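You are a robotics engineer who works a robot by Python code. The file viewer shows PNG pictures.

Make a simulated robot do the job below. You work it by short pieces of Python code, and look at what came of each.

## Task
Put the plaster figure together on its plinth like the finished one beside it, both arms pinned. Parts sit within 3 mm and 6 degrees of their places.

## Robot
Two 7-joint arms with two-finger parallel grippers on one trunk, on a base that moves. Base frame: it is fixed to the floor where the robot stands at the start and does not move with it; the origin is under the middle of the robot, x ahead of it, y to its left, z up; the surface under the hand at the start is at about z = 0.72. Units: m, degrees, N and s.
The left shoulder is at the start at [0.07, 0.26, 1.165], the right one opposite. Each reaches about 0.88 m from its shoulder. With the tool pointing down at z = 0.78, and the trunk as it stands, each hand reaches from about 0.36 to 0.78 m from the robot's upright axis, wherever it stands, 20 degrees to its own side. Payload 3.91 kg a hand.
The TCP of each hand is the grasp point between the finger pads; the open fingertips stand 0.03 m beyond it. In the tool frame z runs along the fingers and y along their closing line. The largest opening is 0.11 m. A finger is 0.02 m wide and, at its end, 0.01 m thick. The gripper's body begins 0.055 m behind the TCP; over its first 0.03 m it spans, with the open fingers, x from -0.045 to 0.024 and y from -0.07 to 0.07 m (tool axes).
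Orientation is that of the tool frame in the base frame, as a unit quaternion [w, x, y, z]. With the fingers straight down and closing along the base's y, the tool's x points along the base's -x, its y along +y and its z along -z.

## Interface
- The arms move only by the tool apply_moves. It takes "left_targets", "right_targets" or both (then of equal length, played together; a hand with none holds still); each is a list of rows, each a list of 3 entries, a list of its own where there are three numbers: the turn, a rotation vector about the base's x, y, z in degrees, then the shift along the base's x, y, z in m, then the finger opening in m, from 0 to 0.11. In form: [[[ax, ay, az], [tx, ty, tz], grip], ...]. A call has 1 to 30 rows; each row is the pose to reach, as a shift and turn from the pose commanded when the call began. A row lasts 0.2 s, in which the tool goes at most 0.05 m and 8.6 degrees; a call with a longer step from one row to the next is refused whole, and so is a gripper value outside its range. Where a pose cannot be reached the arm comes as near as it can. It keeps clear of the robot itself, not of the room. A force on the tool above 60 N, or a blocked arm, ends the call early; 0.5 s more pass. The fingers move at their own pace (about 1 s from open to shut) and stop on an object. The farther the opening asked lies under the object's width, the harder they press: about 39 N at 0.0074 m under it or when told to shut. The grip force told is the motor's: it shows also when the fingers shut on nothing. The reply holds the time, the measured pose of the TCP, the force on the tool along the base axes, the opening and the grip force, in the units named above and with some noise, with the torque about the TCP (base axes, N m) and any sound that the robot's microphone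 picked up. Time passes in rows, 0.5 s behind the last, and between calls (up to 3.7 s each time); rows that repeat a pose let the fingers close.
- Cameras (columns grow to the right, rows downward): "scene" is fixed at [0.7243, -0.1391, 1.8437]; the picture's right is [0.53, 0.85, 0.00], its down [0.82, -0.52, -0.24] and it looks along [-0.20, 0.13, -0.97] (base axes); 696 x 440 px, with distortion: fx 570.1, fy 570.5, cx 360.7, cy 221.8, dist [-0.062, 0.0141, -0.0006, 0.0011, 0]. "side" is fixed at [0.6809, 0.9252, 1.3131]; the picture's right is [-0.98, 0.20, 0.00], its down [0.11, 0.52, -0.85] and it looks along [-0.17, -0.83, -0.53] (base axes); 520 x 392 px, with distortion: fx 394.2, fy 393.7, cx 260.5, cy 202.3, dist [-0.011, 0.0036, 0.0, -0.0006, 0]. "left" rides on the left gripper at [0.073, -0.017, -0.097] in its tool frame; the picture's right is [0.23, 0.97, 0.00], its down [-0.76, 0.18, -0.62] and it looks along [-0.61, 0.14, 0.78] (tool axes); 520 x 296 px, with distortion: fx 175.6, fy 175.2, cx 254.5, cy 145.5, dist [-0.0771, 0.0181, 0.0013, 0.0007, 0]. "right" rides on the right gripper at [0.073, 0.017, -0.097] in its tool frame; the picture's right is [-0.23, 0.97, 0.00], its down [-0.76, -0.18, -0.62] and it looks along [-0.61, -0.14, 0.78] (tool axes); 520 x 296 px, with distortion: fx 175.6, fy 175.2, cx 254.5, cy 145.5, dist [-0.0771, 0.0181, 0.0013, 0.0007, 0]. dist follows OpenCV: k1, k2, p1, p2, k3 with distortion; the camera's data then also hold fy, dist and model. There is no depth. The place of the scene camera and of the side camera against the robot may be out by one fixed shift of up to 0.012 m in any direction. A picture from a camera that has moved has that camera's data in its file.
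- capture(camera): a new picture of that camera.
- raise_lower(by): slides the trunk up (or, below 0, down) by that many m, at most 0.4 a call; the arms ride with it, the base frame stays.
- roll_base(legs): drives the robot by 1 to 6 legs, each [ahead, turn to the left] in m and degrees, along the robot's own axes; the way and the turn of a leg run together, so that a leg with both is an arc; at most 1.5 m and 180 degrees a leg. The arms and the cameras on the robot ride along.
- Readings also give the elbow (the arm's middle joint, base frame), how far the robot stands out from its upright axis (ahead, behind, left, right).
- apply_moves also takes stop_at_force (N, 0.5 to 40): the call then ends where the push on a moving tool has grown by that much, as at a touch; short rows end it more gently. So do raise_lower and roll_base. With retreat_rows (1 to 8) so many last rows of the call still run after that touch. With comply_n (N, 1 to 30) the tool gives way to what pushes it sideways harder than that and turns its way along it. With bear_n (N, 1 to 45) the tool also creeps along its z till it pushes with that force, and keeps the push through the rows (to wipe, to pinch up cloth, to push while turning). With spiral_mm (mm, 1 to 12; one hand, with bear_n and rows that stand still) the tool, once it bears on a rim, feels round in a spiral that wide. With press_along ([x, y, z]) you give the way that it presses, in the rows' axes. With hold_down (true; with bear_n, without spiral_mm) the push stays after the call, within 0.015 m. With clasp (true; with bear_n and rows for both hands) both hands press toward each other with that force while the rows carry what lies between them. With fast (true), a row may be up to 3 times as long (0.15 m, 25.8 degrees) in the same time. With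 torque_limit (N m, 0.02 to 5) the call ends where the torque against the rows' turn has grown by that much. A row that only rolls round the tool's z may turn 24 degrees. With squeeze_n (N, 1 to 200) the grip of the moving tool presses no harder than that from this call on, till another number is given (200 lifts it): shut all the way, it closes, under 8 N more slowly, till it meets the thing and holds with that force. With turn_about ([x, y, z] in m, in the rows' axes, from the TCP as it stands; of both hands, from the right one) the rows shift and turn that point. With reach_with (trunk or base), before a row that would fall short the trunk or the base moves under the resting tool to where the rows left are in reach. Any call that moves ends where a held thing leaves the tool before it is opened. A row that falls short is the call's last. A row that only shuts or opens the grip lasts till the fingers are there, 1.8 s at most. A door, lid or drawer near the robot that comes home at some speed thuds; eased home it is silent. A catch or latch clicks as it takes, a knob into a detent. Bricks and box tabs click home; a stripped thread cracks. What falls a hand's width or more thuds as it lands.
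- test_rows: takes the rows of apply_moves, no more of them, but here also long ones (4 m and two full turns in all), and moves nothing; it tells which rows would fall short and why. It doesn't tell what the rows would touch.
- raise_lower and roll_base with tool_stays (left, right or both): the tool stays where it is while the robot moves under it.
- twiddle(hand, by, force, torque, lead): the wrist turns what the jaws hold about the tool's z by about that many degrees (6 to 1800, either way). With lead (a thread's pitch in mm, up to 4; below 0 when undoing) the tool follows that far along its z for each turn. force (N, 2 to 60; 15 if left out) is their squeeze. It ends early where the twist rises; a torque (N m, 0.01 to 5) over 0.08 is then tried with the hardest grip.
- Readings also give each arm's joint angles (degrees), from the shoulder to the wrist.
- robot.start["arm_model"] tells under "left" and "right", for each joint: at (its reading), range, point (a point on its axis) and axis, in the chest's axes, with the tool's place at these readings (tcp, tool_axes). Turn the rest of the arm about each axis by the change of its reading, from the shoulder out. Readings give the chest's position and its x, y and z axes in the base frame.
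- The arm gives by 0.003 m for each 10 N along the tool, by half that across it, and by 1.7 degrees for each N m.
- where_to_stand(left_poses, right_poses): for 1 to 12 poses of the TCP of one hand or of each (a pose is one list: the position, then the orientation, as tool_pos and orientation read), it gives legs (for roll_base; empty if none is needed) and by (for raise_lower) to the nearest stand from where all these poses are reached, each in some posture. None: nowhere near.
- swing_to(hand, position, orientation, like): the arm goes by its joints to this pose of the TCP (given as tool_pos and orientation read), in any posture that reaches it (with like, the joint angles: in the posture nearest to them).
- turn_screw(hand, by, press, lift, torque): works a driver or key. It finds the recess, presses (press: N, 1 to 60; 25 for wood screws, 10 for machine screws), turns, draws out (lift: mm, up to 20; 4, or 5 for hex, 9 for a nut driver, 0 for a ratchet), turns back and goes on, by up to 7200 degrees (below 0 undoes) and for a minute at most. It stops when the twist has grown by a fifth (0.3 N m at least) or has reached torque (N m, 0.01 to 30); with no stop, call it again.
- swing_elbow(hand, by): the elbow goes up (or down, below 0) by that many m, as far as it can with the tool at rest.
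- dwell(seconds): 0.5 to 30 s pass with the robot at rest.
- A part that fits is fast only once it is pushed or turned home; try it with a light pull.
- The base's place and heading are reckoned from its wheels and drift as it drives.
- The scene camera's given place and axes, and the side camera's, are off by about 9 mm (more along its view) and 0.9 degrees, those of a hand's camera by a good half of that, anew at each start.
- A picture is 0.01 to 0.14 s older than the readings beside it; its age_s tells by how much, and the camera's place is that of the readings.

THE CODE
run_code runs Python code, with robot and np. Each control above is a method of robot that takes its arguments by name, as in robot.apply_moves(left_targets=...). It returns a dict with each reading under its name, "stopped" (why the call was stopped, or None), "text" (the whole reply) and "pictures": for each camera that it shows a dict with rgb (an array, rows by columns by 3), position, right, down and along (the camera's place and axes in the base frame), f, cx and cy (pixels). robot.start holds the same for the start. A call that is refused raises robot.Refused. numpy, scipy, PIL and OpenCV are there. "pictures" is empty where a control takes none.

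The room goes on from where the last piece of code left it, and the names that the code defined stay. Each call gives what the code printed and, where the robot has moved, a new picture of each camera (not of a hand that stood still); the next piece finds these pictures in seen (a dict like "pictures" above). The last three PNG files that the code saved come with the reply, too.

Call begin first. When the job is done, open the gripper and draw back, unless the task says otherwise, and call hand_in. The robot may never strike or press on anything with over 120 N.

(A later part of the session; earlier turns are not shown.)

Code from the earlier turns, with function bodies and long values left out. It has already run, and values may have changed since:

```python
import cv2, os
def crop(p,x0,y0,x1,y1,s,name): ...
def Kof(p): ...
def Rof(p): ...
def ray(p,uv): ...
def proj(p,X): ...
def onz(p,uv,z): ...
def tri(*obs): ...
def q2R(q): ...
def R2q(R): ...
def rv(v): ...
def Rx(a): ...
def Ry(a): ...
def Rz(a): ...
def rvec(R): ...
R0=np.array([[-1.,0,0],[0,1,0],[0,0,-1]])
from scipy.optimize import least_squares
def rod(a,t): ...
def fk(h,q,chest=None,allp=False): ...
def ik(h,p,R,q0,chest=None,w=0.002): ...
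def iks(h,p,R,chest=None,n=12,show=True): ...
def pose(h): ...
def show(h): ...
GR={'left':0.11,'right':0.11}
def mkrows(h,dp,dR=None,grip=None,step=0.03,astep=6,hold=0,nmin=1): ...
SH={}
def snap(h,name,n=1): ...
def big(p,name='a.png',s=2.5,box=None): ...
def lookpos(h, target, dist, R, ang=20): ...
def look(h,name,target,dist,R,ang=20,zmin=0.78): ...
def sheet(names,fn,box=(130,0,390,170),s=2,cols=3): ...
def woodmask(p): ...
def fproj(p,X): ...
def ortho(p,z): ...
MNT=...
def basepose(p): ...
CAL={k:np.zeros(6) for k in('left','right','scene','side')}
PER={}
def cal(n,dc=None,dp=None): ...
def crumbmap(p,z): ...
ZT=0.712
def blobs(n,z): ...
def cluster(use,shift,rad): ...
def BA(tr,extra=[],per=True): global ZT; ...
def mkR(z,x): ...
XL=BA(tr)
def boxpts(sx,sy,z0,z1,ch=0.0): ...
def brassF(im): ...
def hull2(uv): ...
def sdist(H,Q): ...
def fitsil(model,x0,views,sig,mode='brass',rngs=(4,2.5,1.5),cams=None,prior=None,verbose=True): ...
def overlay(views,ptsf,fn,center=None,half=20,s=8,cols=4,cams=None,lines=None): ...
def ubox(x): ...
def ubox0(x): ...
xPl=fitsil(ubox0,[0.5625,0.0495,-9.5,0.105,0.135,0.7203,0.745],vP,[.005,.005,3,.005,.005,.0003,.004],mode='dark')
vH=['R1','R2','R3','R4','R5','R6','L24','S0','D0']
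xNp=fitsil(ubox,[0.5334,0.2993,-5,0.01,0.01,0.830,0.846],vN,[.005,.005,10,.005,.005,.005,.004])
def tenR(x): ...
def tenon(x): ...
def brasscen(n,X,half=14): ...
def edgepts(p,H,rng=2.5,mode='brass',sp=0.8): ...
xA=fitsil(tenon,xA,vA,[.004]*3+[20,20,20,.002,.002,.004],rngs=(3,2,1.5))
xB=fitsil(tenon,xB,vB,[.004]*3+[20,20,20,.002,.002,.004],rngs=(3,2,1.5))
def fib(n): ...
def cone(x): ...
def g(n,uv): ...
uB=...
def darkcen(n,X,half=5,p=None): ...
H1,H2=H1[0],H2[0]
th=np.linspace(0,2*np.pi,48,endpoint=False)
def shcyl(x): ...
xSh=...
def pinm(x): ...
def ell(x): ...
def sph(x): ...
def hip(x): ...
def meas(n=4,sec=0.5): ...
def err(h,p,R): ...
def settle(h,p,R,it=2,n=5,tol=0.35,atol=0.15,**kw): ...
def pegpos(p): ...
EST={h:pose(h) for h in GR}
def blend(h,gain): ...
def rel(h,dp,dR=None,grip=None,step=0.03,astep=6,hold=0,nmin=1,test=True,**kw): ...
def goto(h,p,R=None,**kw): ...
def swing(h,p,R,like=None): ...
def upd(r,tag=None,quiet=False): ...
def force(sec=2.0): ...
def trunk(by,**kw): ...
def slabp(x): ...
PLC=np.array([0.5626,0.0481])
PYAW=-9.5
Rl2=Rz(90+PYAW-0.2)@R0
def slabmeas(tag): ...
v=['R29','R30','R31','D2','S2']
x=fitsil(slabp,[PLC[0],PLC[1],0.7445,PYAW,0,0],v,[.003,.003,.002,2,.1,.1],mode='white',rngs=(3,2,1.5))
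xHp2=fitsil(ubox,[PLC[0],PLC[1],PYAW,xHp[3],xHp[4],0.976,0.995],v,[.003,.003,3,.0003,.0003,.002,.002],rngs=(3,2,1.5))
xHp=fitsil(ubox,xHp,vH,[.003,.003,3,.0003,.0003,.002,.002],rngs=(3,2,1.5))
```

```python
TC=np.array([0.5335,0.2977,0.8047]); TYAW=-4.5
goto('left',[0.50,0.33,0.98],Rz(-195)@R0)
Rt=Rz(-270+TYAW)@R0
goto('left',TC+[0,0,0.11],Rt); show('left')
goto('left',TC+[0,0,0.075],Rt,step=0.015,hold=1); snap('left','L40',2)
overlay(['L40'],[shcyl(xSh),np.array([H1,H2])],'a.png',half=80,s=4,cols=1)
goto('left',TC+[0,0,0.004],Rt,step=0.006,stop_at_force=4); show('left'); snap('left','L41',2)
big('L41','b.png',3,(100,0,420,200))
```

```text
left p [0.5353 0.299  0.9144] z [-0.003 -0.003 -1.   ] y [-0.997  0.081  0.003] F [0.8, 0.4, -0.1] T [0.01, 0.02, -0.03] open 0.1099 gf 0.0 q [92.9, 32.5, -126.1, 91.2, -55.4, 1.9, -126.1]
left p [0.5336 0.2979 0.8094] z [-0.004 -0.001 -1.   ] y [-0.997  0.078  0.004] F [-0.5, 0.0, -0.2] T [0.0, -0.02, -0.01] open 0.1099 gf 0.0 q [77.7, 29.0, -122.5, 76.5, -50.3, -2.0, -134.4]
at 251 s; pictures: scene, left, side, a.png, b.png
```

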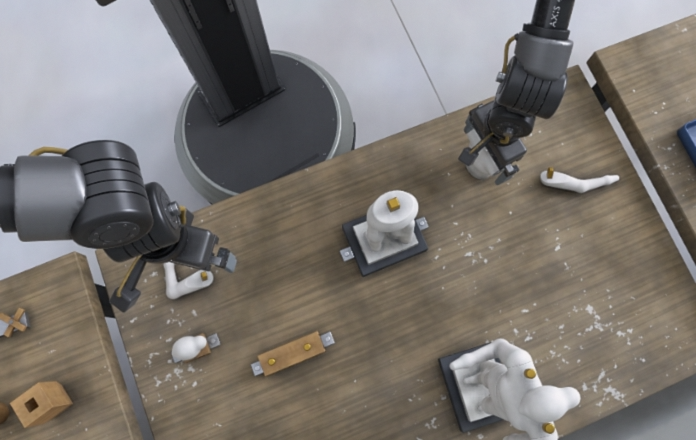

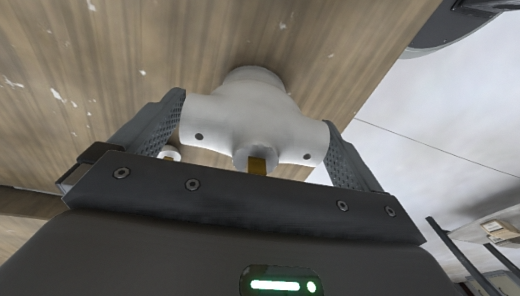

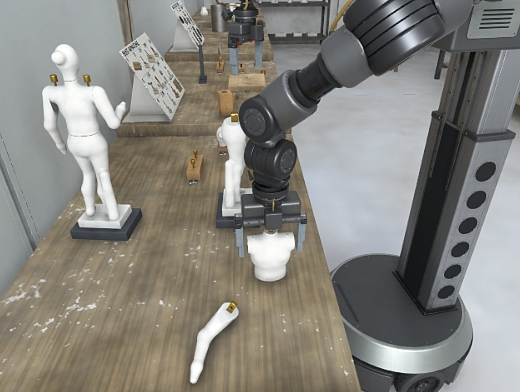

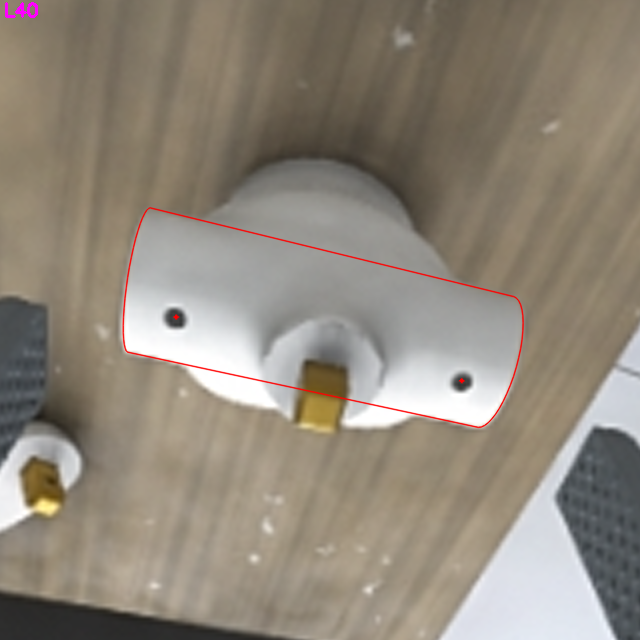

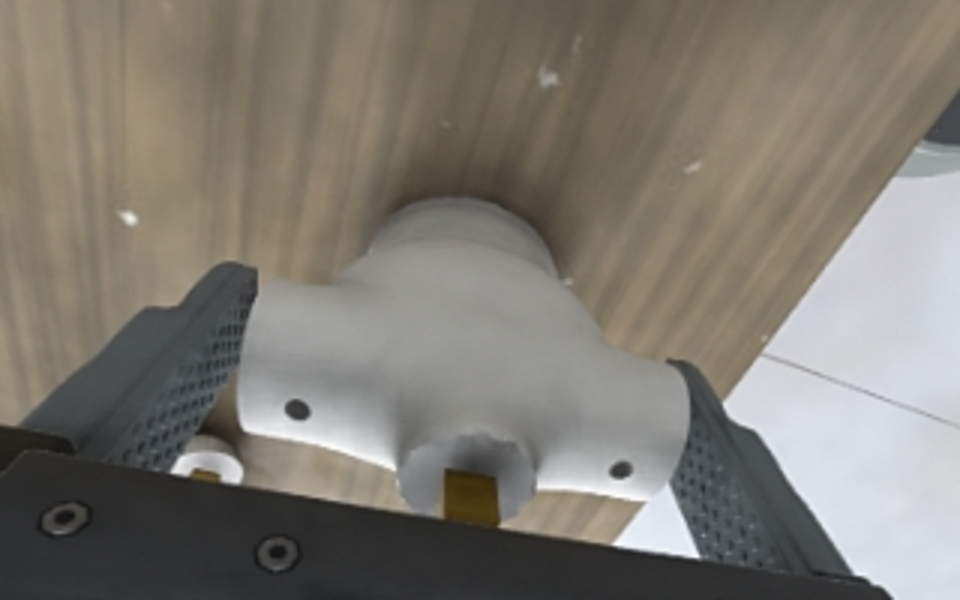

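```python
rel('left',[0,0,0],grip=0.1,hold=2,test=False)
rel('left',[0,0,0],grip=0.0,hold=6,squeeze_n=25,test=False); show('left'); print(force()); snap('left','L42',2)
GT=(EST['left'][0].copy(),EST['left'][1].copy())
rel('left',[0,0,0.012],step=0.004); rel('left',[0,0,0.08],step=0.02); show('left'); print(force()); snap('left','L43',2)
for n in('L41','L42','L43'):
    p=cal(n); dz=0 if n!='L43' else 0.092
    print(n,darkcen(n,H1+[0,0,dz],6),darkcen(n,H2+[0,0,dz],6),fproj(p,np.array([H1,H2])+[0,0,dz]).ravel())
def waist(x):
    return np.r_[np.c_[np.cos(th)*x[2],np.sin(th)*x[3],np.zeros(48)],np.c_[np.cos(th)*x[2],np.sin(th)*x[3],np.full(48,0.012)]]@Rz(TYAW).T+[x[0],x[1],0.7205]
vW=['L1','L2','L9','L10','L11','L14','L15','L23','L24','L35','L40','L41','D0','S0']
xW=fitsil(waist,[0.5336,0.2996,0.034,0.025],vW,[.002]*4,mode='white',rngs=(4,2.5,1.5))
overlay(vW,[waist(xW)],'a.png',half=40,s=4,cols=5)
```

```text
left p [0.533  0.2982 0.8094] z [ 0.002  0.007 -1.   ] y [-0.997  0.078 -0.001] F [-0.9, -0.2, 0.4] T [0.0, 0.04, 0.01] open 0.0941 gf 22.8 q [77.7, 28.9, -122.6, 76.9, -50.4, -2.8, -134.0]
{'left': array([-0.2 ,  0.13,  0.63]), 'right': array([-0.17,  0.03,  0.2 ])}
left p [0.5332 0.2971 0.9016] z [ 0.002  0.007 -1.   ] y [-0.997  0.078 -0.001] F [0.6, -0.4, -4.0] T [-0.01, 0.03, -0.02] open 0.0941 gf 23.2 q [88.0, 33.5, -119.7, 89.6, -59.4, -1.7, -128.3]
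{'left': array([ 0.03, -0.01, -3.82]), 'right': array([-0.16, -0.12,  0.09])}
L41 [306.5748 156.2697] [198.7722 136.1535] [305.8849 154.7455 198.4908 134.8098]
L42 [305.9156 157.3725] [198.5159 137.3325] [305.171  157.4956 196.6027 137.1901]
L43 [306.0471 157.326 ] [198.5521 137.3565] [304.4858 158.1365 196.9493 138.0953]
fit [0.5333 0.2989 0.0335 0.0244] rms 0.21 {'L1': 62, 'L2': 66, 'L9': 78, 'L10': 54, 'L11': 91, 'L14': 121, 'L15': 67, 'L23': 36, 'L24': 71, 'L35': 97, 'L40': 77, 'L41': 107, 'D0': 67, 'S0': 57}
at 260 s; pictures: scene, left, side, a.png
```

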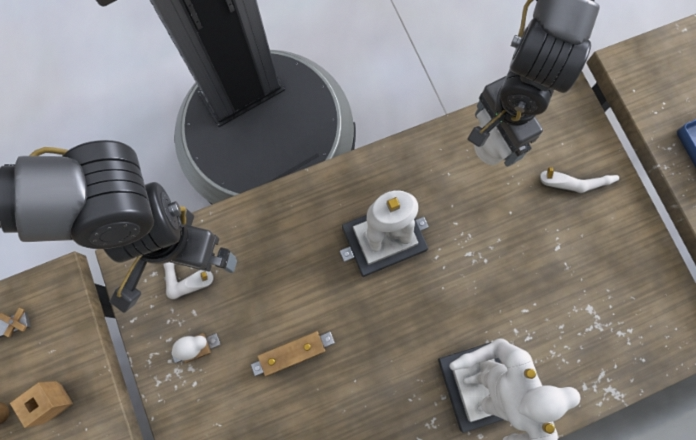

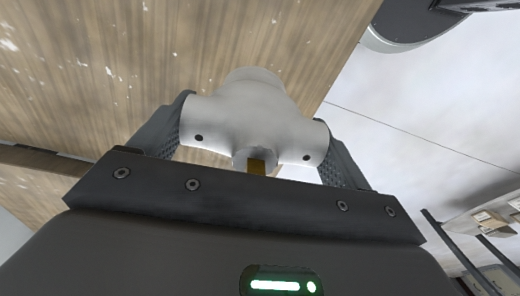

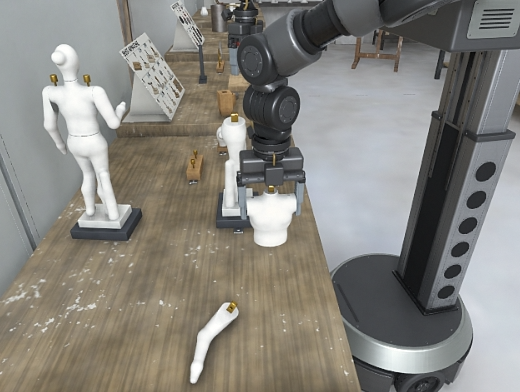

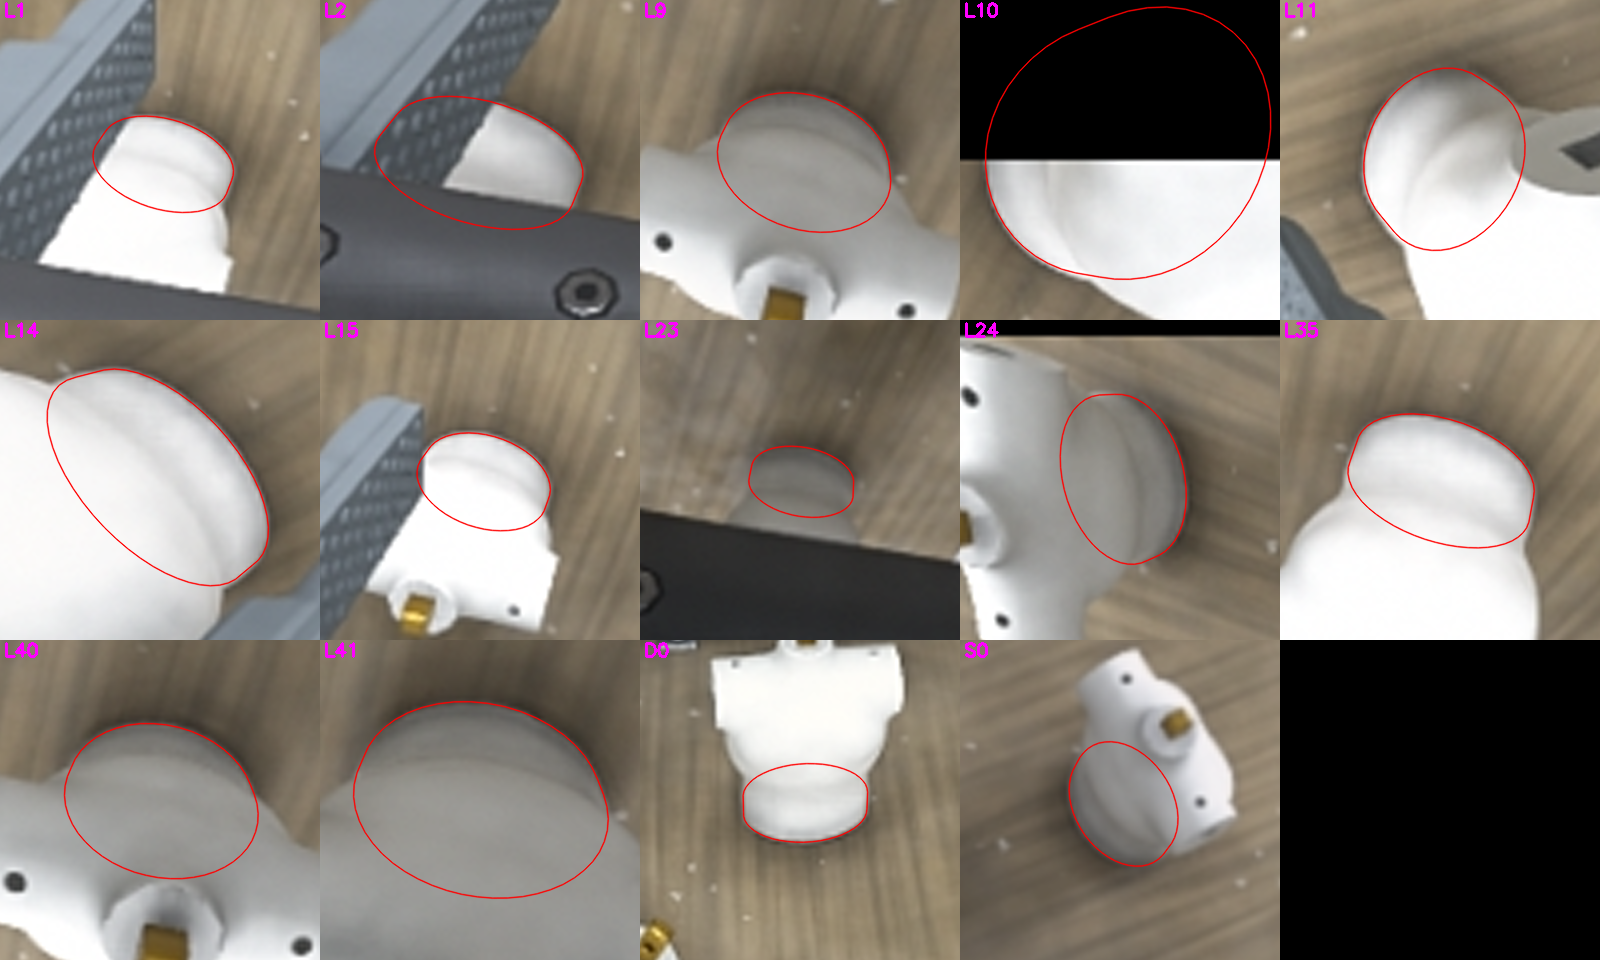

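```python
Rg=SH['L42']['tool'][1]; pg=GT[0]
# torso frame: origin at waist socket on the bottom face, x along shoulders
TorRel=(Rg.T@(np.array([0.5335,0.2993,0.7203])-pg),Rg.T@Rz(TYAW))
print(TorRel)
def toolfor(relp,pobj,Robj):
    R=Robj@relp[1].T; return np.array(pobj)-R@relp[0],R
trunk(0.09); show('left'); show('right')
HP=np.array([0.5625,0.0481,0.977]); FY=-9.3
pt,Rt2=toolfor(TorRel,HP+[0,0,0.05],Rz(FY+90))
goto('left',[0.55,0.26,pt[2]],Rt2,step=0.02,astep=4); show('left')
goto('left',pt,Rt2,step=0.02); show('left')
goto('left',pt-[0,0,0.024],Rt2,step=0.008,hold=1); show('left')
goto('right',[0.53,-0.17,1.06],Rz(100)@R0); 
R=mkR([0.1,0.5,-0.85],[0,-1,0]); goto('right',[0.53,-0.14,1.02],R,hold=1); show('right')
snap('left','L44',2); snap('right','R44',2); snap('side','D44',3); snap('scene','S44',3)
big('L44','a.png',3,(100,0,420,200)); big('R44','b.png',3,(100,0,420,200))
```

```text
(array([-0.0008,  0.    ,  0.0889]), array([[ 0.0007, -1.    , -0.0071],
       [-1.    , -0.0007, -0.0011],
       [ 0.0011,  0.0071, -1.    ]]))
left p [0.5337 0.2977 0.9891] z [ 0.002  0.007 -1.   ] y [-0.997  0.078 -0.001] F [-0.4, 0.5, -4.1] T [-0.03, 0.06, 0.02] open 0.0941 gf 22.3 q [88.6, 33.5, -120.4, 89.9, -58.9, -1.4, -128.0]
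right p [ 0.4804 -0.2494  1.1382] z [-0.002  0.001 -1.   ] y [-0.707 -0.707  0.001] F [0.4, 0.2, 0.5] T [0.02, -0.01, -0.01] open 0.1101 gf 0.1 q [110.3, 33.1, -122.1, 114.9, -64.3, 7.0, 33.7]
left p [0.55   0.2616 1.1173] z [-0.002  0.002 -1.   ] y [-0.159 -0.987 -0.002] F [-0.5, 0.2, -4.2] T [-0.01, -0.02, 0.0] open 0.0941 gf 22.9 q [101.2, 30.9, -115.1, 95.1, -70.2, 7.9, -35.9]
left p [0.5638 0.0471 1.1154] z [-0.002  0.002 -1.   ] y [-0.159 -0.987 -0.002] F [-0.6, -0.8, -4.5] T [0.02, -0.01, -0.02] open 0.0941 gf 22.2 q [99.1, 1.4, -113.3, 77.2, -69.5, 13.9, -22.8]
left p [0.5644 0.0457 1.093 ] z [-0.002  0.004 -1.   ] y [-0.159 -0.987 -0.004] F [0.7, -0.4, -3.9] T [0.03, 0.02, 0.03] open 0.0941 gf 22.6 q [96.7, 1.0, -114.3, 76.0, -68.2, 12.3, -23.4]
right p [ 0.5278 -0.1398  1.0201] z [ 0.102  0.5   -0.86 ] y [-0.993 -0.003 -0.119] F [0.4, -0.9, 1.3] T [0.01, -0.03, 0.01] open 0.1101 gf 0.1 q [81.3, 35.2, -110.6, 98.0, -36.1, -0.8, 56.9]
at 275 s; pictures: scene, right, left, side, a.png, b.png
```

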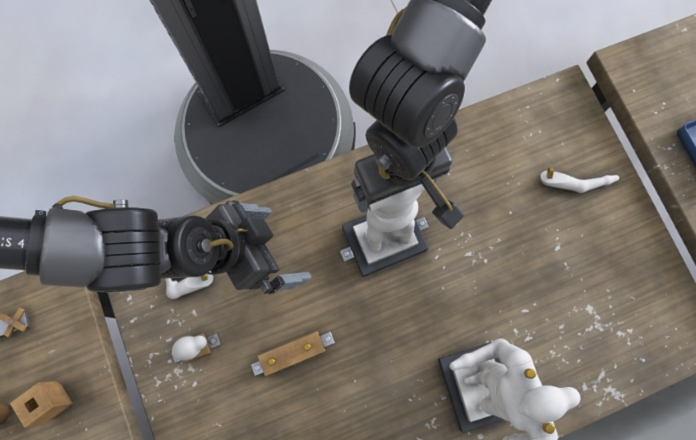

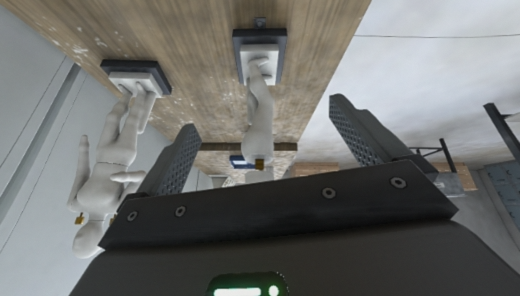

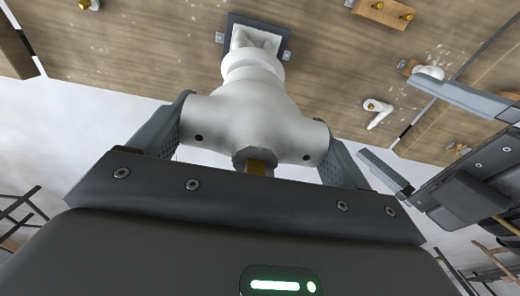

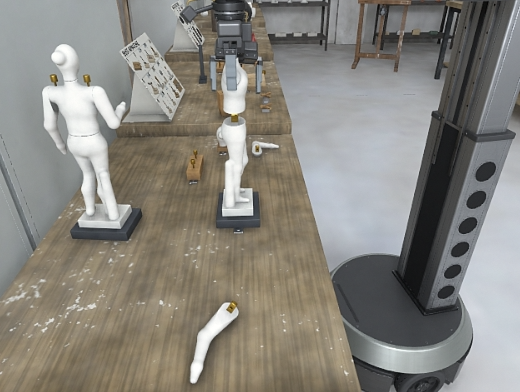

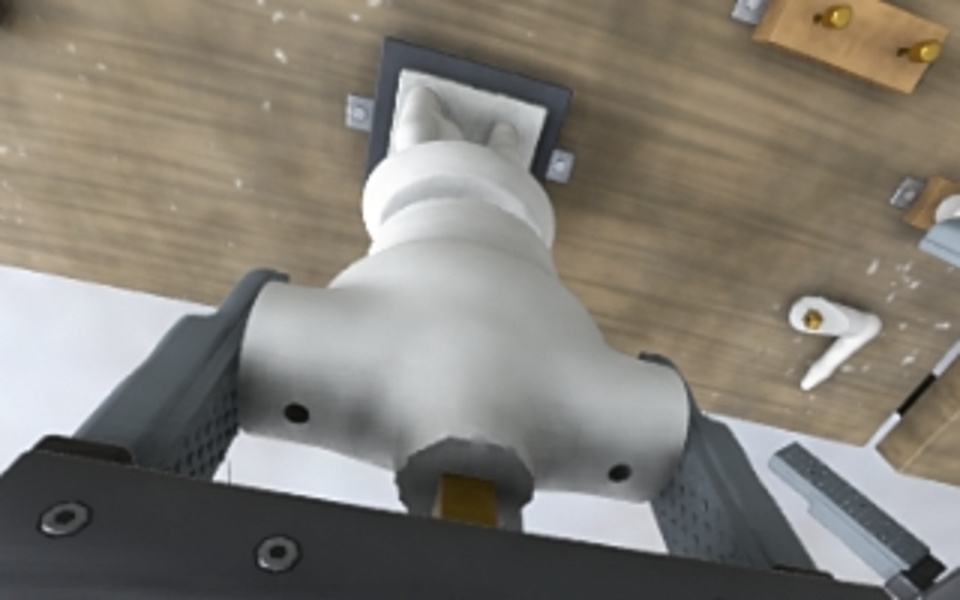

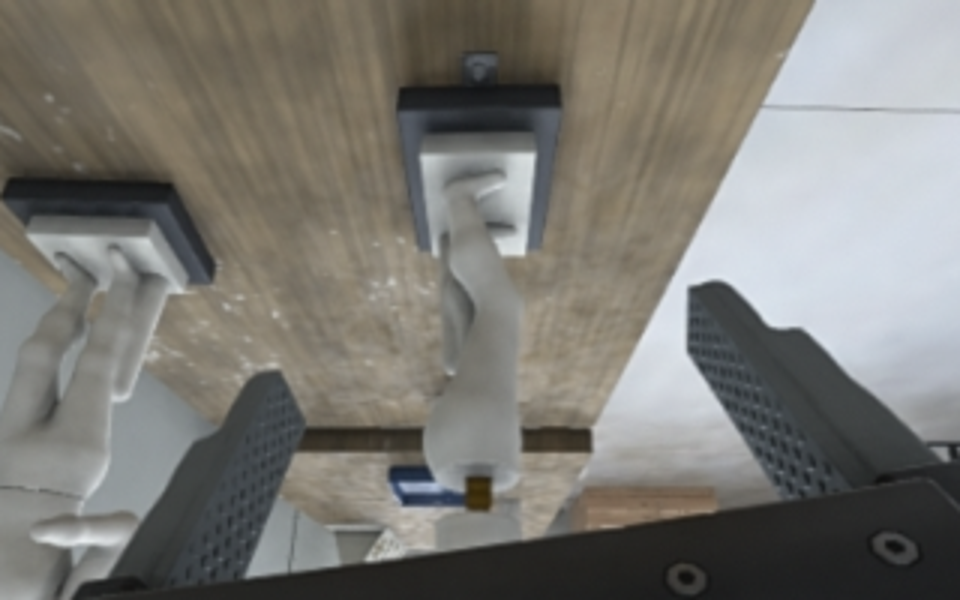

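```python
LM=XL.copy()
def loc(n,verbose=True):
    PER[n]=np.zeros(6); b=blobs(n,ZT)
    if len(b)<3: print(n,'few crumbs'); return
    uv=np.array([q[0] for q in b]); e=np.zeros(6); sp=np.array([0.0005]*3+[0.0012]*3)
    for rad in(2.5,1.2):
        pr=fproj(cal(n,None,e),LM); d=np.linalg.norm(uv[:,None]-pr[None],axis=-1); j=d.argmin(1); ok=d.min(1)<rad
        if ok.sum()<3: print(n,'few matches'); return
        s=least_squares(lambda y:np.r_[((fproj(cal(n,None,y*sp),LM[j[ok]])-uv[ok])/0.3).ravel(),y],e/sp,loss='soft_l1'); e=s.x*sp
    PER[n]=e
    if verbose: print(n,'loc',ok.sum(),np.round(e[:3]*1000,1),np.round(np.degrees(e[3:]),2),'res',np.round(np.median(np.abs(s.fun[:-6]))*0.3,2))
def toolfromcam(n):
    p=cal(n); h=p['cam']; m,Rm=MNT[h]; d=CAL[h]; Rc=Rof(p).T; Rn=Rc@cv2.Rodrigues(d[3:].copy())[0].T
    c=p['position']-Rn@d[:3]; tR=Rn@Rm.T; return c-tR@m,tR
for n in('L41','L42','L44','R44'): loc(n)
pg,Rg=toolfromcam('L42'); print(pg,GT[0],rvec(Rg@GT[1].T))
def waist2(x): return np.r_[np.c_[np.cos(th)*xW[2],np.sin(th)*xW[3],np.zeros(48)],np.c_[np.cos(th)*xW[2],np.sin(th)*xW[3],np.full(48,0.012)]]@Rz(x[3]).T+x[:3]
a=fitsil(waist2,[xW[0],xW[1],0.7205,TYAW],['L42'],[.002,.002,1e-5,.01],mode='white',rngs=(2.5,1.5))
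b=fitsil(waist2,[xW[0],xW[1],0.7205,TYAW],['L41'],[.002,.002,1e-5,.01],mode='white',rngs=(2.5,1.5))
TorRel=(Rg.T@(np.array([a[0]-b[0]+0.5335,a[1]-b[1]+0.2993,0.7203])-pg),Rg.T@Rz(TYAW))
p,R=toolfromcam('L44'); w=p+R@TorRel[0]; print('socket',w,'peg',HP,'rot',rvec(R@TorRel[1]@Rz(FY+90).T))
x=fitsil(waist2,np.r_[w,FY+90],['R44','D44'],[.002,.0001,.002,.01],mode='any',rngs=(2.5,1.5))
overlay(['L44','R44','D44','S44'],[waist2(np.r_[w,FY+90]),ubox(xHp2)],'a.png',half=36,s=6,cols=2)
print(fitsil(ubox,xHp2,['R44'],[.002,1e-5,1e-3,1e-5,1e-5,1e-5,1e-5],rngs=(2,1.5)),fitsil(ubox,xHp2,['D44'],[.002,1e-5,1e-3,1e-5,1e-5,1e-5,1e-5],rngs=(2,1.5)))
```

```text
L41 loc 9 [ 0.3 -0.2 -0.8] [-0.02 -0.02  0.04] res 0.06
L42 loc 10 [ 0.  -0.3  0.4] [-0.   -0.    0.05] res 0.05
L44 loc 12 [ 0.1 -0.1  0.2] [-0.08 -0.02 -0.13] res 0.03
R44 few crumbs
[0.5329 0.2974 0.8081] [0.5333 0.2979 0.8092] [ 0.1354 -0.1017  0.063 ]
fit [ 0.5328  0.2987  0.7205 -4.5   ] rms 0.12 {'L42': 110}
fit [ 0.5335  0.2987  0.7205 -4.5   ] rms 0.13 {'L41': 105}
socket [0.5624 0.046  1.0054] peg [0.5625 0.0481 0.977 ] rot [ 0.0111 -0.2325 -0.1206]
fit [ 0.5622  0.046   1.0043 80.7   ] rms 0.25 {'R44': 52, 'D44': 60}
fit [ 0.5621  0.0481 -9.085   0.0156  0.0152  0.977   0.9955] rms 0.04 {'R44': 40}
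fit [ 0.563   0.0481 -9.085   0.0156  0.0152  0.977   0.9955] rms 0.05 {'D44': 24}
[ 0.5621  0.0481 -9.085   0.0156  0.0152  0.977   0.9955] [ 0.563   0.0481 -9.085   0.0156  0.0152  0.977   0.9955]
at 275 s; pictures: a.png
```

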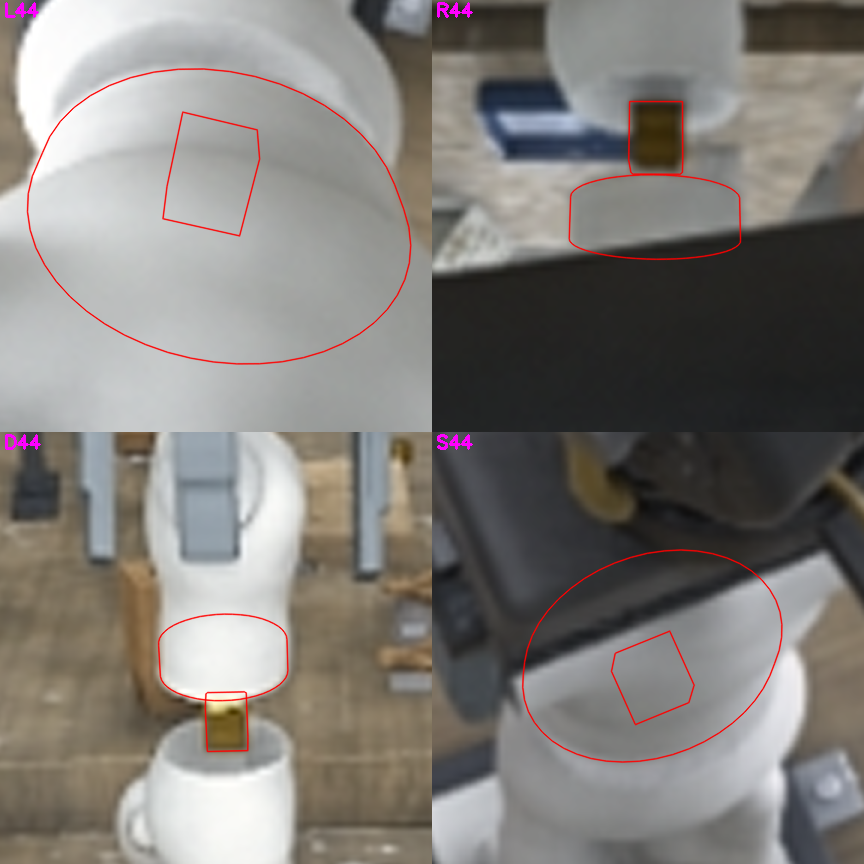

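```python
def heldpose(h,relp,name='tmp'):
    snap(h,name,2); loc(name); p,R=toolfromcam(name); return p+R@relp[0],R@relp[1]
rel('left',[0.0001,0.0021,-0.006],test=False,nmin=2,hold=1)
w,Rw=heldpose('left',TorRel,'L45'); print('socket',w,'rot',rvec(Rw@Rz(FY+90).T)); show('left')
e=HP-w
if np.abs(e[:2]).max()>0.0005:
    rel('left',[e[0],e[1],0],test=False,hold=1)
    w,Rw=heldpose('left',TorRel,'L45'); print('socket',w,'rot',rvec(Rw@Rz(FY+90).T))
r=rel('left',[0,0,HP[2]-w[2]-0.002],step=0.001,stop_at_force=3); show('left'); print(force())
w,Rw=heldpose('left',TorRel,'L46'); print('socket',w,'rot',rvec(Rw@Rz(FY+90).T))
```

```text
L45 loc 12 [ 0.1 -0.2  0.3] [-0.11 -0.01 -0.1 ] res 0.04
socket [0.5618 0.0484 0.9996] rot [-0.0278 -0.2734 -0.1292]
left p [0.5634 0.0482 1.0868] z [-0.002  0.004 -1.   ] y [-0.159 -0.987 -0.004] F [0.2, 1.0, -4.4] T [0.01, -0.05, -0.01] open 0.0941 gf 22.9 q [95.7, 1.2, -114.8, 75.8, -67.5, 11.5, -23.7]
L45 loc 12 [ 0.  -0.1 -0.1] [-0.02 -0.   -0.08] res 0.04
socket [0.5628 0.0487 1.0006] rot [-0.0694 -0.1853 -0.1268]
STOPPED: stopped in row 25 (left hand): the force on the tool changed by as much as was asked; the commanded pose now lies on the row's line, as far along as the tool got
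EXTRA {'stopped in row 25 (left hand)': "the force on the tool changed by as much as was asked; the commanded pose now lies on the row's line, as far along as the tool got"}
left p [0.5644 0.0484 1.0658] z [-0.004  0.002 -1.   ] y [-0.161 -0.987 -0.002] F [-0.5, -0.1, -1.9] T [-0.04, 0.06, 0.0] open 0.0941 gf 22.2 q [93.4, 0.6, -115.8, 73.7, -66.2, 10.5, -24.9]
{'left': array([-0.71, -0.13, -2.33]), 'right': array([-0.07,  0.09, -0.01])}
L46 loc 14 [ 0.2 -0.3  0.2] [-0.07 -0.02 -0.06] res 0.05
socket [0.5626 0.0486 0.9782] rot [-0.0911 -0.1382 -0.1567]
at 284 s; pictures: scene, left, side
```

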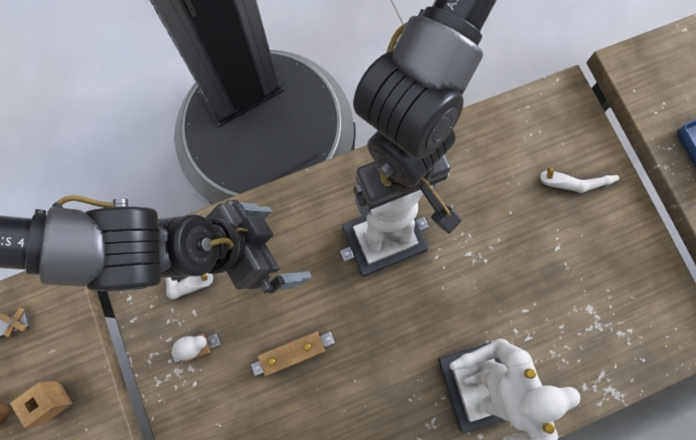

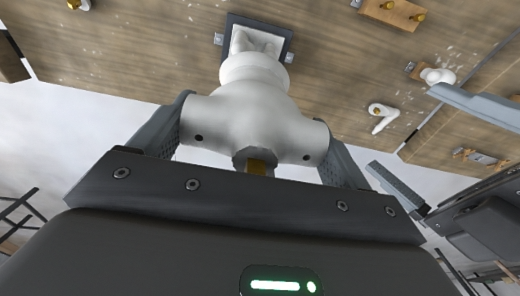

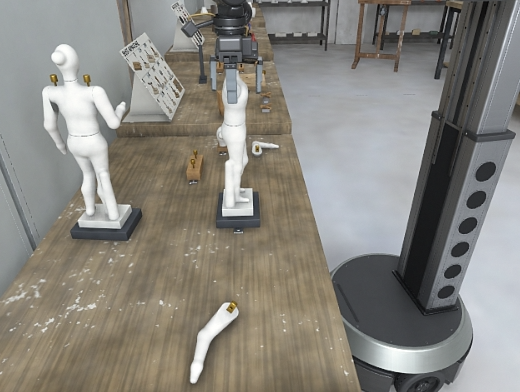

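```python
for i in range(4):
    rel('left',[0,0,-0.0006],test=False); F=force(1.0)['left']; print(F,pose('left')[0])
    if F[2]>-0.3: break
rel('left',[0,0,0],grip=0.11,hold=4,test=False); show('left')
rel('left',[0,0,0.04],step=0.008); snap('left','L47',2)
rel('left',[0,0,0.045],step=0.015,hold=1); snap('left','L48',2)
goto('right',[0.50,-0.24,1.10],Rz(110)@R0)
goto('left',[0.5625,0.055,1.15],Rz(-145)@R0,hold=1); snap('left','L49',2)
goto('left',[0.5625,0.075,1.15],Rz(-100)@R0,hold=1); snap('left','L50',2)
goto('left',[0.57,0.12,1.15],Rz(-100)@R0,hold=1); snap('left','L51',2)
goto('left',[0.54,0.30,1.12],Rz(-100)@R0)
snap('side','D3',3); snap('scene','S3',3)
for n in('L47','L48','L49','L50','L51'): loc(n)
sheet(['L47','L48','L49','L50','L51'],'a.png')
```

```text
[-0.35 -0.09 -2.32] [0.5644 0.0484 1.0658]
[-0.29  0.35  0.69] [0.5645 0.0484 1.0658]
left p [0.5648 0.0482 1.0656] z [-0.004  0.002 -1.   ] y [-0.163 -0.987 -0.002] F [-0.1, -0.5, 0.2] T [0.0, 0.0, -0.01] open 0.11 gf 0.0 q [93.4, 0.5, -115.9, 73.4, -66.2, 10.6, -25.0]
L47 loc 12 [ 0.4 -0.1  0.5] [-0.05 -0.05 -0.04] res 0.06
L48 loc 8 [-0.  -0.  -0.2] [-0.03  0.01  0.01] res 0.07
L49 few crumbs
L50 loc 11 [ 0.4 -0.2  0.1] [-0.04 -0.09  0.01] res 0.05
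L51 loc 28 [ 0.5  0.2 -0.1] [ 0.03 -0.05 -0.01] res 0.04
at 301 s; pictures: scene, right, left, side, a.png
```

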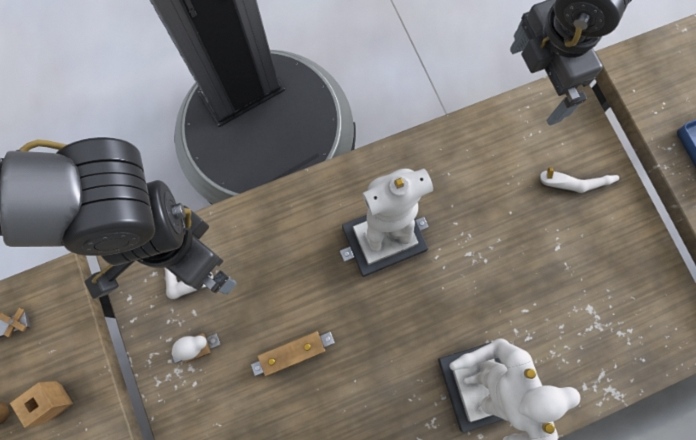

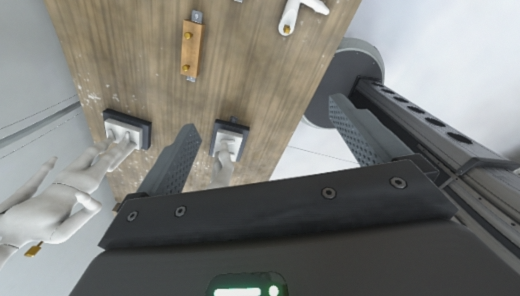

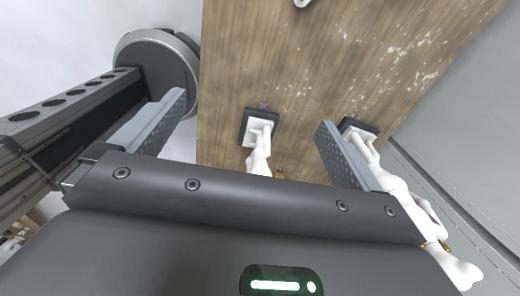

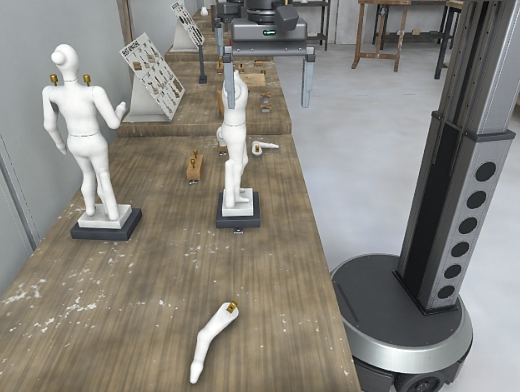

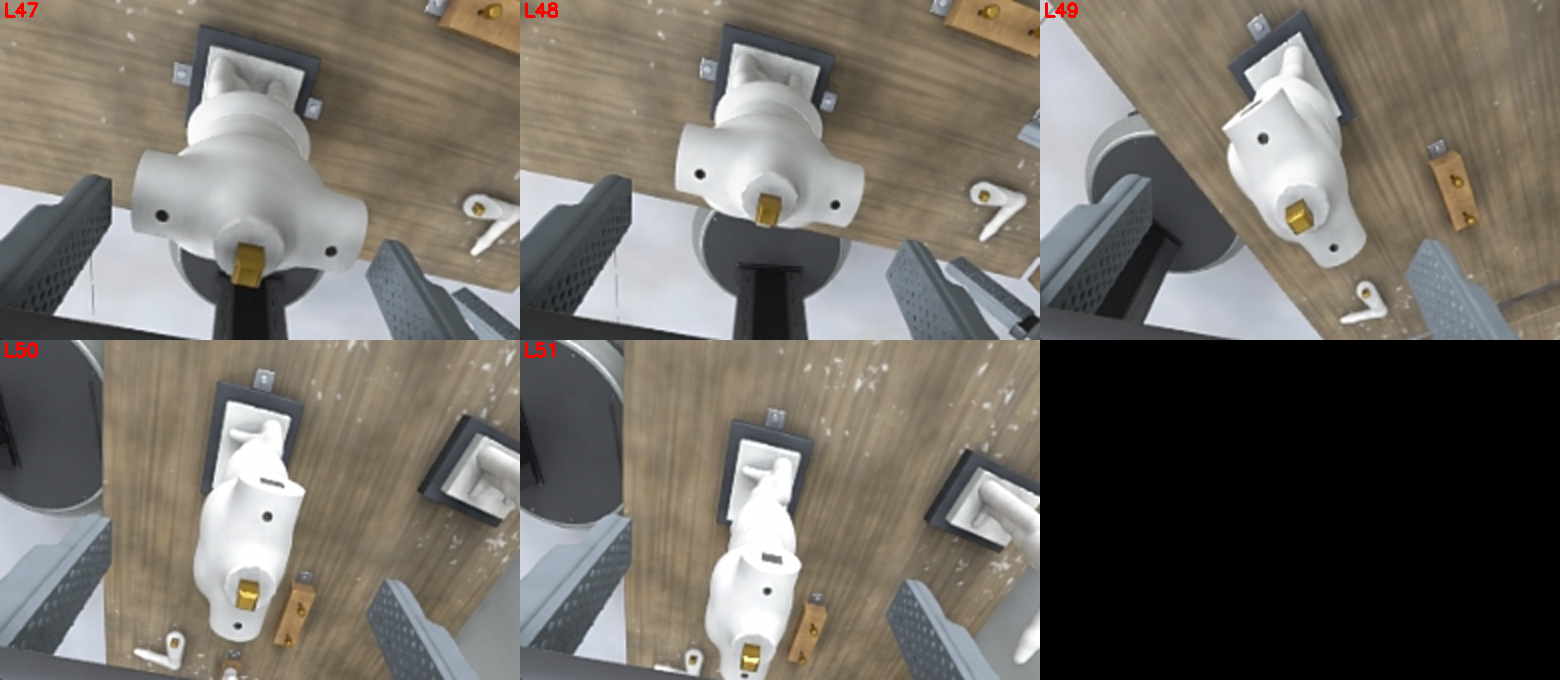

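```python
def figfit(views,C0,yaw0,show_=True):
    ob=[]
    u=np.array([np.cos(np.radians(yaw0+90)),np.sin(np.radians(yaw0+90)),0])
    Hs=[]
    for s in(1,-1):
        X=C0+s*0.035*u+[0,0,0.0169]; o=[]
        for n in views:
            p=cal(n); uv=fproj(p,X)
            if p['cam'] in GR and uv[1]>165: continue
            o.append((p,darkcen(n,X,5)))
        r=tri(*o); Hs.append(r[0]); print(r)
    d=Hs[0]-Hs[1]; return (Hs[0]+Hs[1])/2-[0,0,0.0169],np.degrees(np.arctan2(d[1],d[0]))-90,Hs
Cs,FY,Hs=figfit(['L47','L48','L49','L50','S3'],np.array([0.5645,0.0478,1.0615]),-9.3); print(Cs,FY)
xNp2=fitsil(ubox,[0.5625,0.0481,FY,xNp[3],xNp[4],1.091,1.104],['L47','L48','L49','L50','L51','S3'],[.003,.003,3,.0003,.0003,.002,.002],rngs=(3,2,1.5))
U=Rz(FY)@[0,1,0]; Bk=Rz(FY)@[1,0,0]; UP=np.array([0,0,1.])
for cz in(1.28,1.38):
    ch=[0,0,cz]; print('chest',cz)
    print('L insert'); iks('left',Cs+0.079*U-0.026*UP,mkR(-U,UP),ch,n=5)
    print('R insert'); iks('right',Cs-0.079*U-0.026*UP,mkR(U,UP),ch,n=5)
    print('R pin +'); iks('right',Cs+0.035*U+0.07*UP,Rz(80)@R0,ch,n=5)
    print('L hand'); iks('left',[0.40,0.03,1.12],mkR([0,-1,0],UP),ch,n=5)
    print('R hand'); iks('right',[0.40,-0.03,1.15],mkR([0,1,0],-UP),ch,n=5)
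```

```text
(array([0.5699, 0.0832, 1.0792]), [0.0006, 0.0006, 0.0004, 0.0006, 0.0008])
(array([0.5586, 0.0143, 1.0795]), [0.0003, 0.001, 0.0006, 0.0007, 0.0005])
[0.5643 0.0487 1.0625] -9.33322371286475
fit [ 0.5622  0.0486 -8.7247  0.0099  0.0099  1.0919  1.1051] rms 0.32 {'L47': 68, 'L48': 48, 'L49': 42, 'L50': 47, 'L51': 41, 'S3': 16}
chest 1.28
L insert
   left [  69.   37.  -96.   72.    2.   64. -114.] 0.0 margin 51 elbow [0.37 0.47 1.16]
R insert
   right [  57.   37.  -83.   95.   -1.   24. -120.] 0.0 margin 49 elbow [ 0.34 -0.46  1.11]
R pin +
   right [ 118.  -22. -129.   56.  -61.   49.   92.] 0.0008 margin 1 elbow [ 0.38 -0.09  1.43]
L hand
   left [  42.   43.  -56.  127.  -25.   10. -118.] 0.0001 margin 17 elbow [0.28 0.5  1.07]
R hand
   right [ 43.  41. -50. 129. -29.   9.  67.] 0.0001 margin 15 elbow [ 0.29 -0.49  1.07]
chest 1.38
L insert
   left [  60.   28. -104.   53.   21.   73. -107.] 0.0001 margin 42 elbow [0.37 0.41 1.2 ]
   left [ 65.  13. -95.  21. -71.  90. 172.] 0.0014 margin 0 elbow [0.41 0.31 1.22]
R insert
   right [  53.   31.  -92.   80.    9.   34. -123.] 0.0 margin 49 elbow [ 0.34 -0.43  1.17]
R pin +
   right [ 105.  -22. -124.   54.  -64.   34.   89.] 0.0007 margin 1 elbow [ 0.41 -0.1   1.45]
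L hand
   left [  43.   44.  -76.  116.  -11.   18. -131.] 0.0001 margin 28 elbow [0.28 0.5  1.17]
R hand
   right [ 31.  39. -51. 119. -31.  15.  50.] 0.0001 margin 25 elbow [ 0.25 -0.48  1.13]
at 301 s; pictures: none, as the robot has not moved
```

```python
RiL=mkR(-U,UP); RiR=mkR(U,UP)
goto('left',[0.56,0.32,1.12],Rz(-180)@R0)
goto('left',[0.60,0.30,1.10],mkR([-0.1,-0.6,-0.8],UP))
goto('left',Cs+0.20*U-0.01*UP,RiL); show('left')
goto('left',Cs+0.13*U-0.02*UP,RiL,step=0.015,hold=1); snap('left','L52',3)
goto('left',Cs+0.092*U-0.035*UP,RiL,step=0.015,hold=1); snap('left','L53',3); show('left')
goto('left',Cs+0.092*U-0.0*UP,RiL,step=0.015,hold=1); snap('left','L54',3)
goto('left',Cs+0.22*U-0.0*UP,RiL)
xSh2=np.r_[Cs[:2],FY+90,Cs[2],0.047,0.0175]
def sock(x,s=1): # lateral, z, w, h
    return np.array([Cs+s*0.047*U+(x[0]+a*x[2]/2)*Bk+(x[1]+b*x[3]/2)*UP for a in(-1,1) for b in(-1,1)])
for n in('L52','L53','L54'): loc(n)
overlay(['L52','L53','L54'],[shcyl(xSh2),sock([0,0,0.0125,0.0105]),ubox(xNp2)],'a.png',center=Cs+0.047*U+0.01*UP,half=40,s=6,cols=3)
```

```text
left p [0.5985 0.2457 1.0519] z [-0.161 -0.987  0.003] y [-0.987  0.161  0.003] F [0.0, 0.5, 0.5] T [-0.04, 0.03, -0.02] open 0.11 gf 0.0 q [60.7, 26.1, -97.5, 26.0, -12.5, 98.4, -135.4]
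left p [0.5802 0.1412 1.0277] z [-0.164 -0.986  0.003] y [-0.986  0.164  0.003] F [-0.7, 0.2, 0.2] T [-0.01, 0.02, -0.01] open 0.11 gf 0.1 q [57.5, 24.9, -93.0, 42.8, -13.1, 79.7, -136.6]
L52 few crumbs
L53 few crumbs
L54 few crumbs
at 315 s; pictures: scene, left, side, a.png
```

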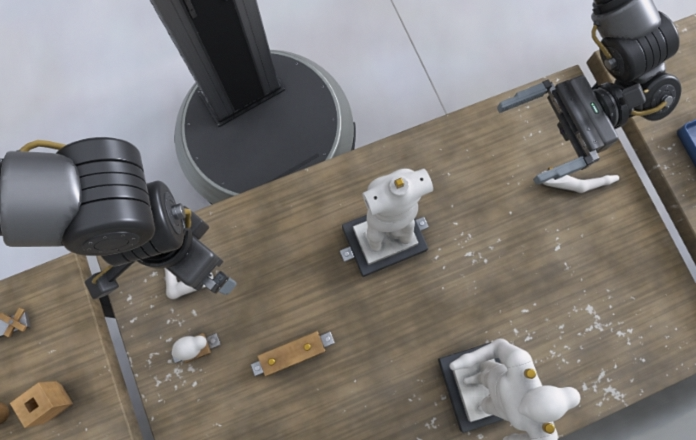

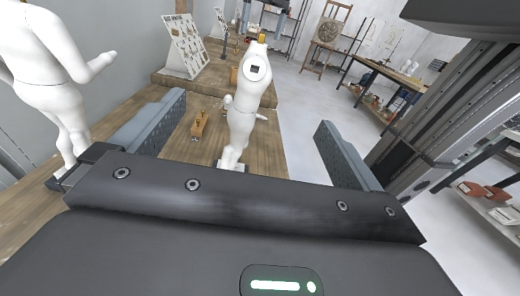

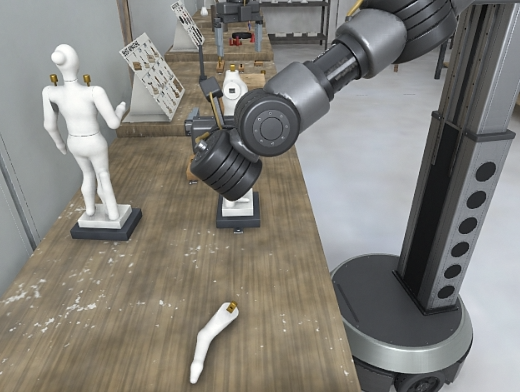

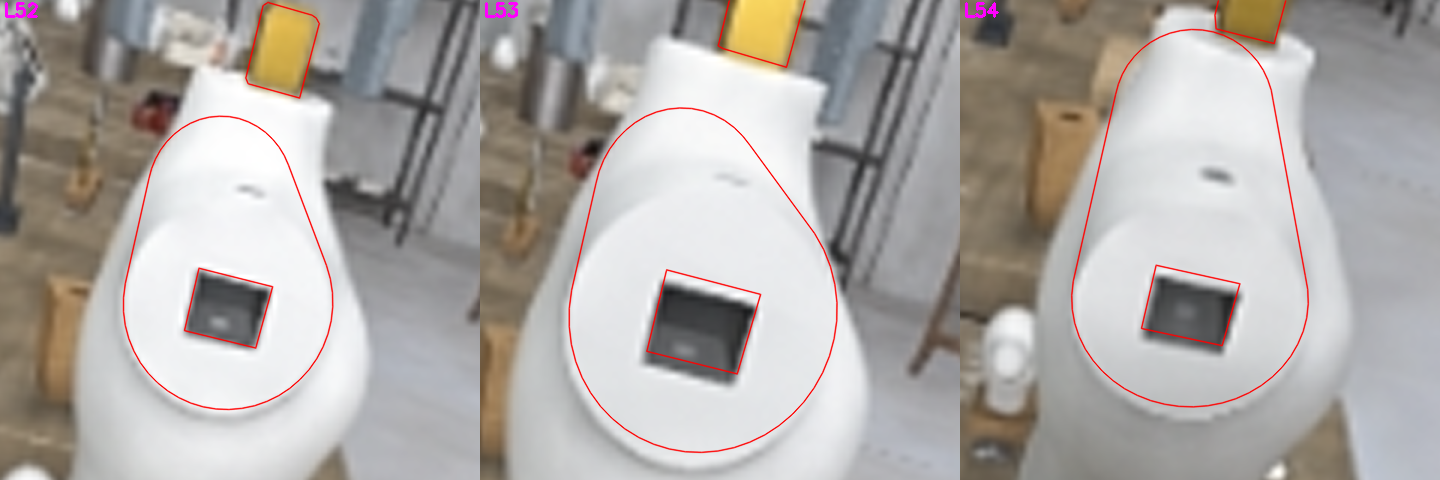

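```python
snap('side','D4',3)
xSo=fitsil(sock,[0,-0.001,0.0125,0.0105],['L52','L53','L54','L51','L50','D4'],[.002]*4,mode='dark',rngs=(2.5,1.5))
for n in ['L52','L53','L54','L51','L50','D4']: print(n,fitsil(sock,xSo,[n],[.002]*4,mode='dark',rngs=(2.5,1.5),verbose=False)*1000)
RB=tenR(xB); print(RB)
def tengrasp(x,depth=0.004):
    R=tenR(x); Rt=mkR(-R[:,2],R[:,0]); return x[:3]+R[:,2]*(0.03+depth),Rt
pB,RtB=tengrasp(xB); print(pB,RtB)
for cz in(1.28,1.38): iks('right',pB,RtB,[0,0,cz],n=5)
pA,RtA=tengrasp(xA); print(pA,RtA)
for cz in(1.2,1.28,1.38): iks('left',pA,RtA,[0,0,cz],n=5)
```

```text
fit [ 0.0001 -0.0015  0.0126  0.0106] rms 0.2 {'L52': 58, 'L53': 75, 'L54': 63, 'L51': 36, 'L50': 38, 'D4': 28}
L52 [ 0.0779 -0.5384 12.4018 10.4904]
L53 [ 0.1838 -1.611  12.7081 10.7398]
L54 [-0.3968 -1.5407 12.6084 10.5081]
L51 [ 0.6015 -0.4763 12.0889 10.2953]
L50 [ 0.3724 -1.8895 12.6188  9.3843]
D4 [ 0.3425 -1.0657 12.5877  9.7389]
[[-0.1183  0.9929 -0.0157]
 [-0.9477 -0.1082  0.3004]
 [ 0.2966  0.0504  0.9537]]
[ 0.4443 -0.2834  0.7705] [[-0.1183 -0.9929  0.0157]
 [-0.9477  0.1082 -0.3004]
 [ 0.2966 -0.0504 -0.9537]]
   right [  75.   23. -124.   93.  -68.  -22.   81.] 0.0002 margin 16 elbow [ 0.41 -0.38  1.17]
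   right [  10.   16.  -25.   99.    7. -107.  -67.] 0.0002 margin 8 elbow [ 0.16 -0.35  0.92]
   right [ 12.  15. -22.  78. -36. -88. -29.] 0.0001 margin 27 elbow [ 0.18 -0.34  1.03]
   right [  55.   23. -105.   71.  -66.  -33.   58.] 0.0002 margin 18 elbow [ 0.36 -0.38  1.17]
[0.6204 0.4068 0.77  ] [[ 0.5585  0.7192  0.4134]
 [ 0.8192 -0.5566 -0.1383]
 [ 0.1306  0.4159 -0.9   ]]
   left [ 61.  50. -78.  76. -48. -15. -21.] 0.0 margin 36 elbow [0.3  0.53 1.08]
   left [ 40.  -4.  33.  72.  64. -84. 141.] 0.0002 margin 19 elbow [0.34 0.25 0.93]
   left [ 82.  -5. 117.  73.  60. -26.  75.] 0.0001 margin 18 elbow [0.44 0.25 1.13]
   left [ 49.  44. -67.  63. -42. -15. -35.] 0.0 margin 42 elbow [0.3  0.5  1.09]
   left [ 66.  -6. 102.  59.  55. -37.  96.] 0.0001 margin 17 elbow [0.41 0.25 1.12]
   left [ 45.  30. -69.  33. -32.  -3. -49.] 0.0001 margin 31 elbow [0.32 0.42 1.15]
   left [ 54.   2. 101.  31.  36. -31. 118.] 0.0001 margin 25 elbow [0.37 0.31 1.15]
at 315 s; pictures: none, as the robot has not moved
```

```python
Cs=Cs+0.0002*Bk-0.0011*UP
goto('right',[0.46,-0.27,0.98],Rz(90)@R0,grip=0.04)
goto('right',pB-RtB[:,2]*0.09,RtB); show('right')
goto('right',pB-RtB[:,2]*0.03,RtB,step=0.015,hold=1); snap('right','R50',2); loc('R50')
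print(toolfromcam('R50')[0]-(pB-RtB[:,2]*0.03), rvec(toolfromcam('R50')[1]@RtB.T))
overlay(['R50'],[tenon(xB),cone(uB)],'a.png',half=60,s=6,cols=1); show('right'); show('left')
```

```text
right p [ 0.4441 -0.2569  0.8556] z [ 0.019 -0.301 -0.953] y [-0.993  0.105 -0.053] F [0.6, -0.3, 0.1] T [0.02, 0.0, 0.0] open 0.0399 gf 0.0 q [70.8, 17.4, -125.2, 85.3, -64.9, -22.0, 79.9]
R50 loc 8 [-0.3  0.4  0.3] [ 0.02  0.01 -0.  ] res 0.06
[-0.     -0.0001  0.0006] [-0.1041  0.0173  0.2494]
right p [ 0.4435 -0.275   0.7996] z [ 0.018 -0.302 -0.953] y [-0.993  0.103 -0.052] F [-0.7, -0.8, 0.3] T [0.04, 0.01, -0.02] open 0.0399 gf 0.1 q [63.3, 17.6, -123.8, 73.7, -59.0, -23.3, 69.6]
left p [0.5996 0.2667 1.0639] z [-0.164 -0.986 -0.005] y [-0.986  0.164 -0.001] F [0.7, -0.3, 0.3] T [-0.02, 0.0, -0.01] open 0.11 gf 0.1 q [62.0, 27.2, -98.8, 24.7, -13.8, 100.7, -136.4]
at 320 s; pictures: scene, right, left, side, a.png
```

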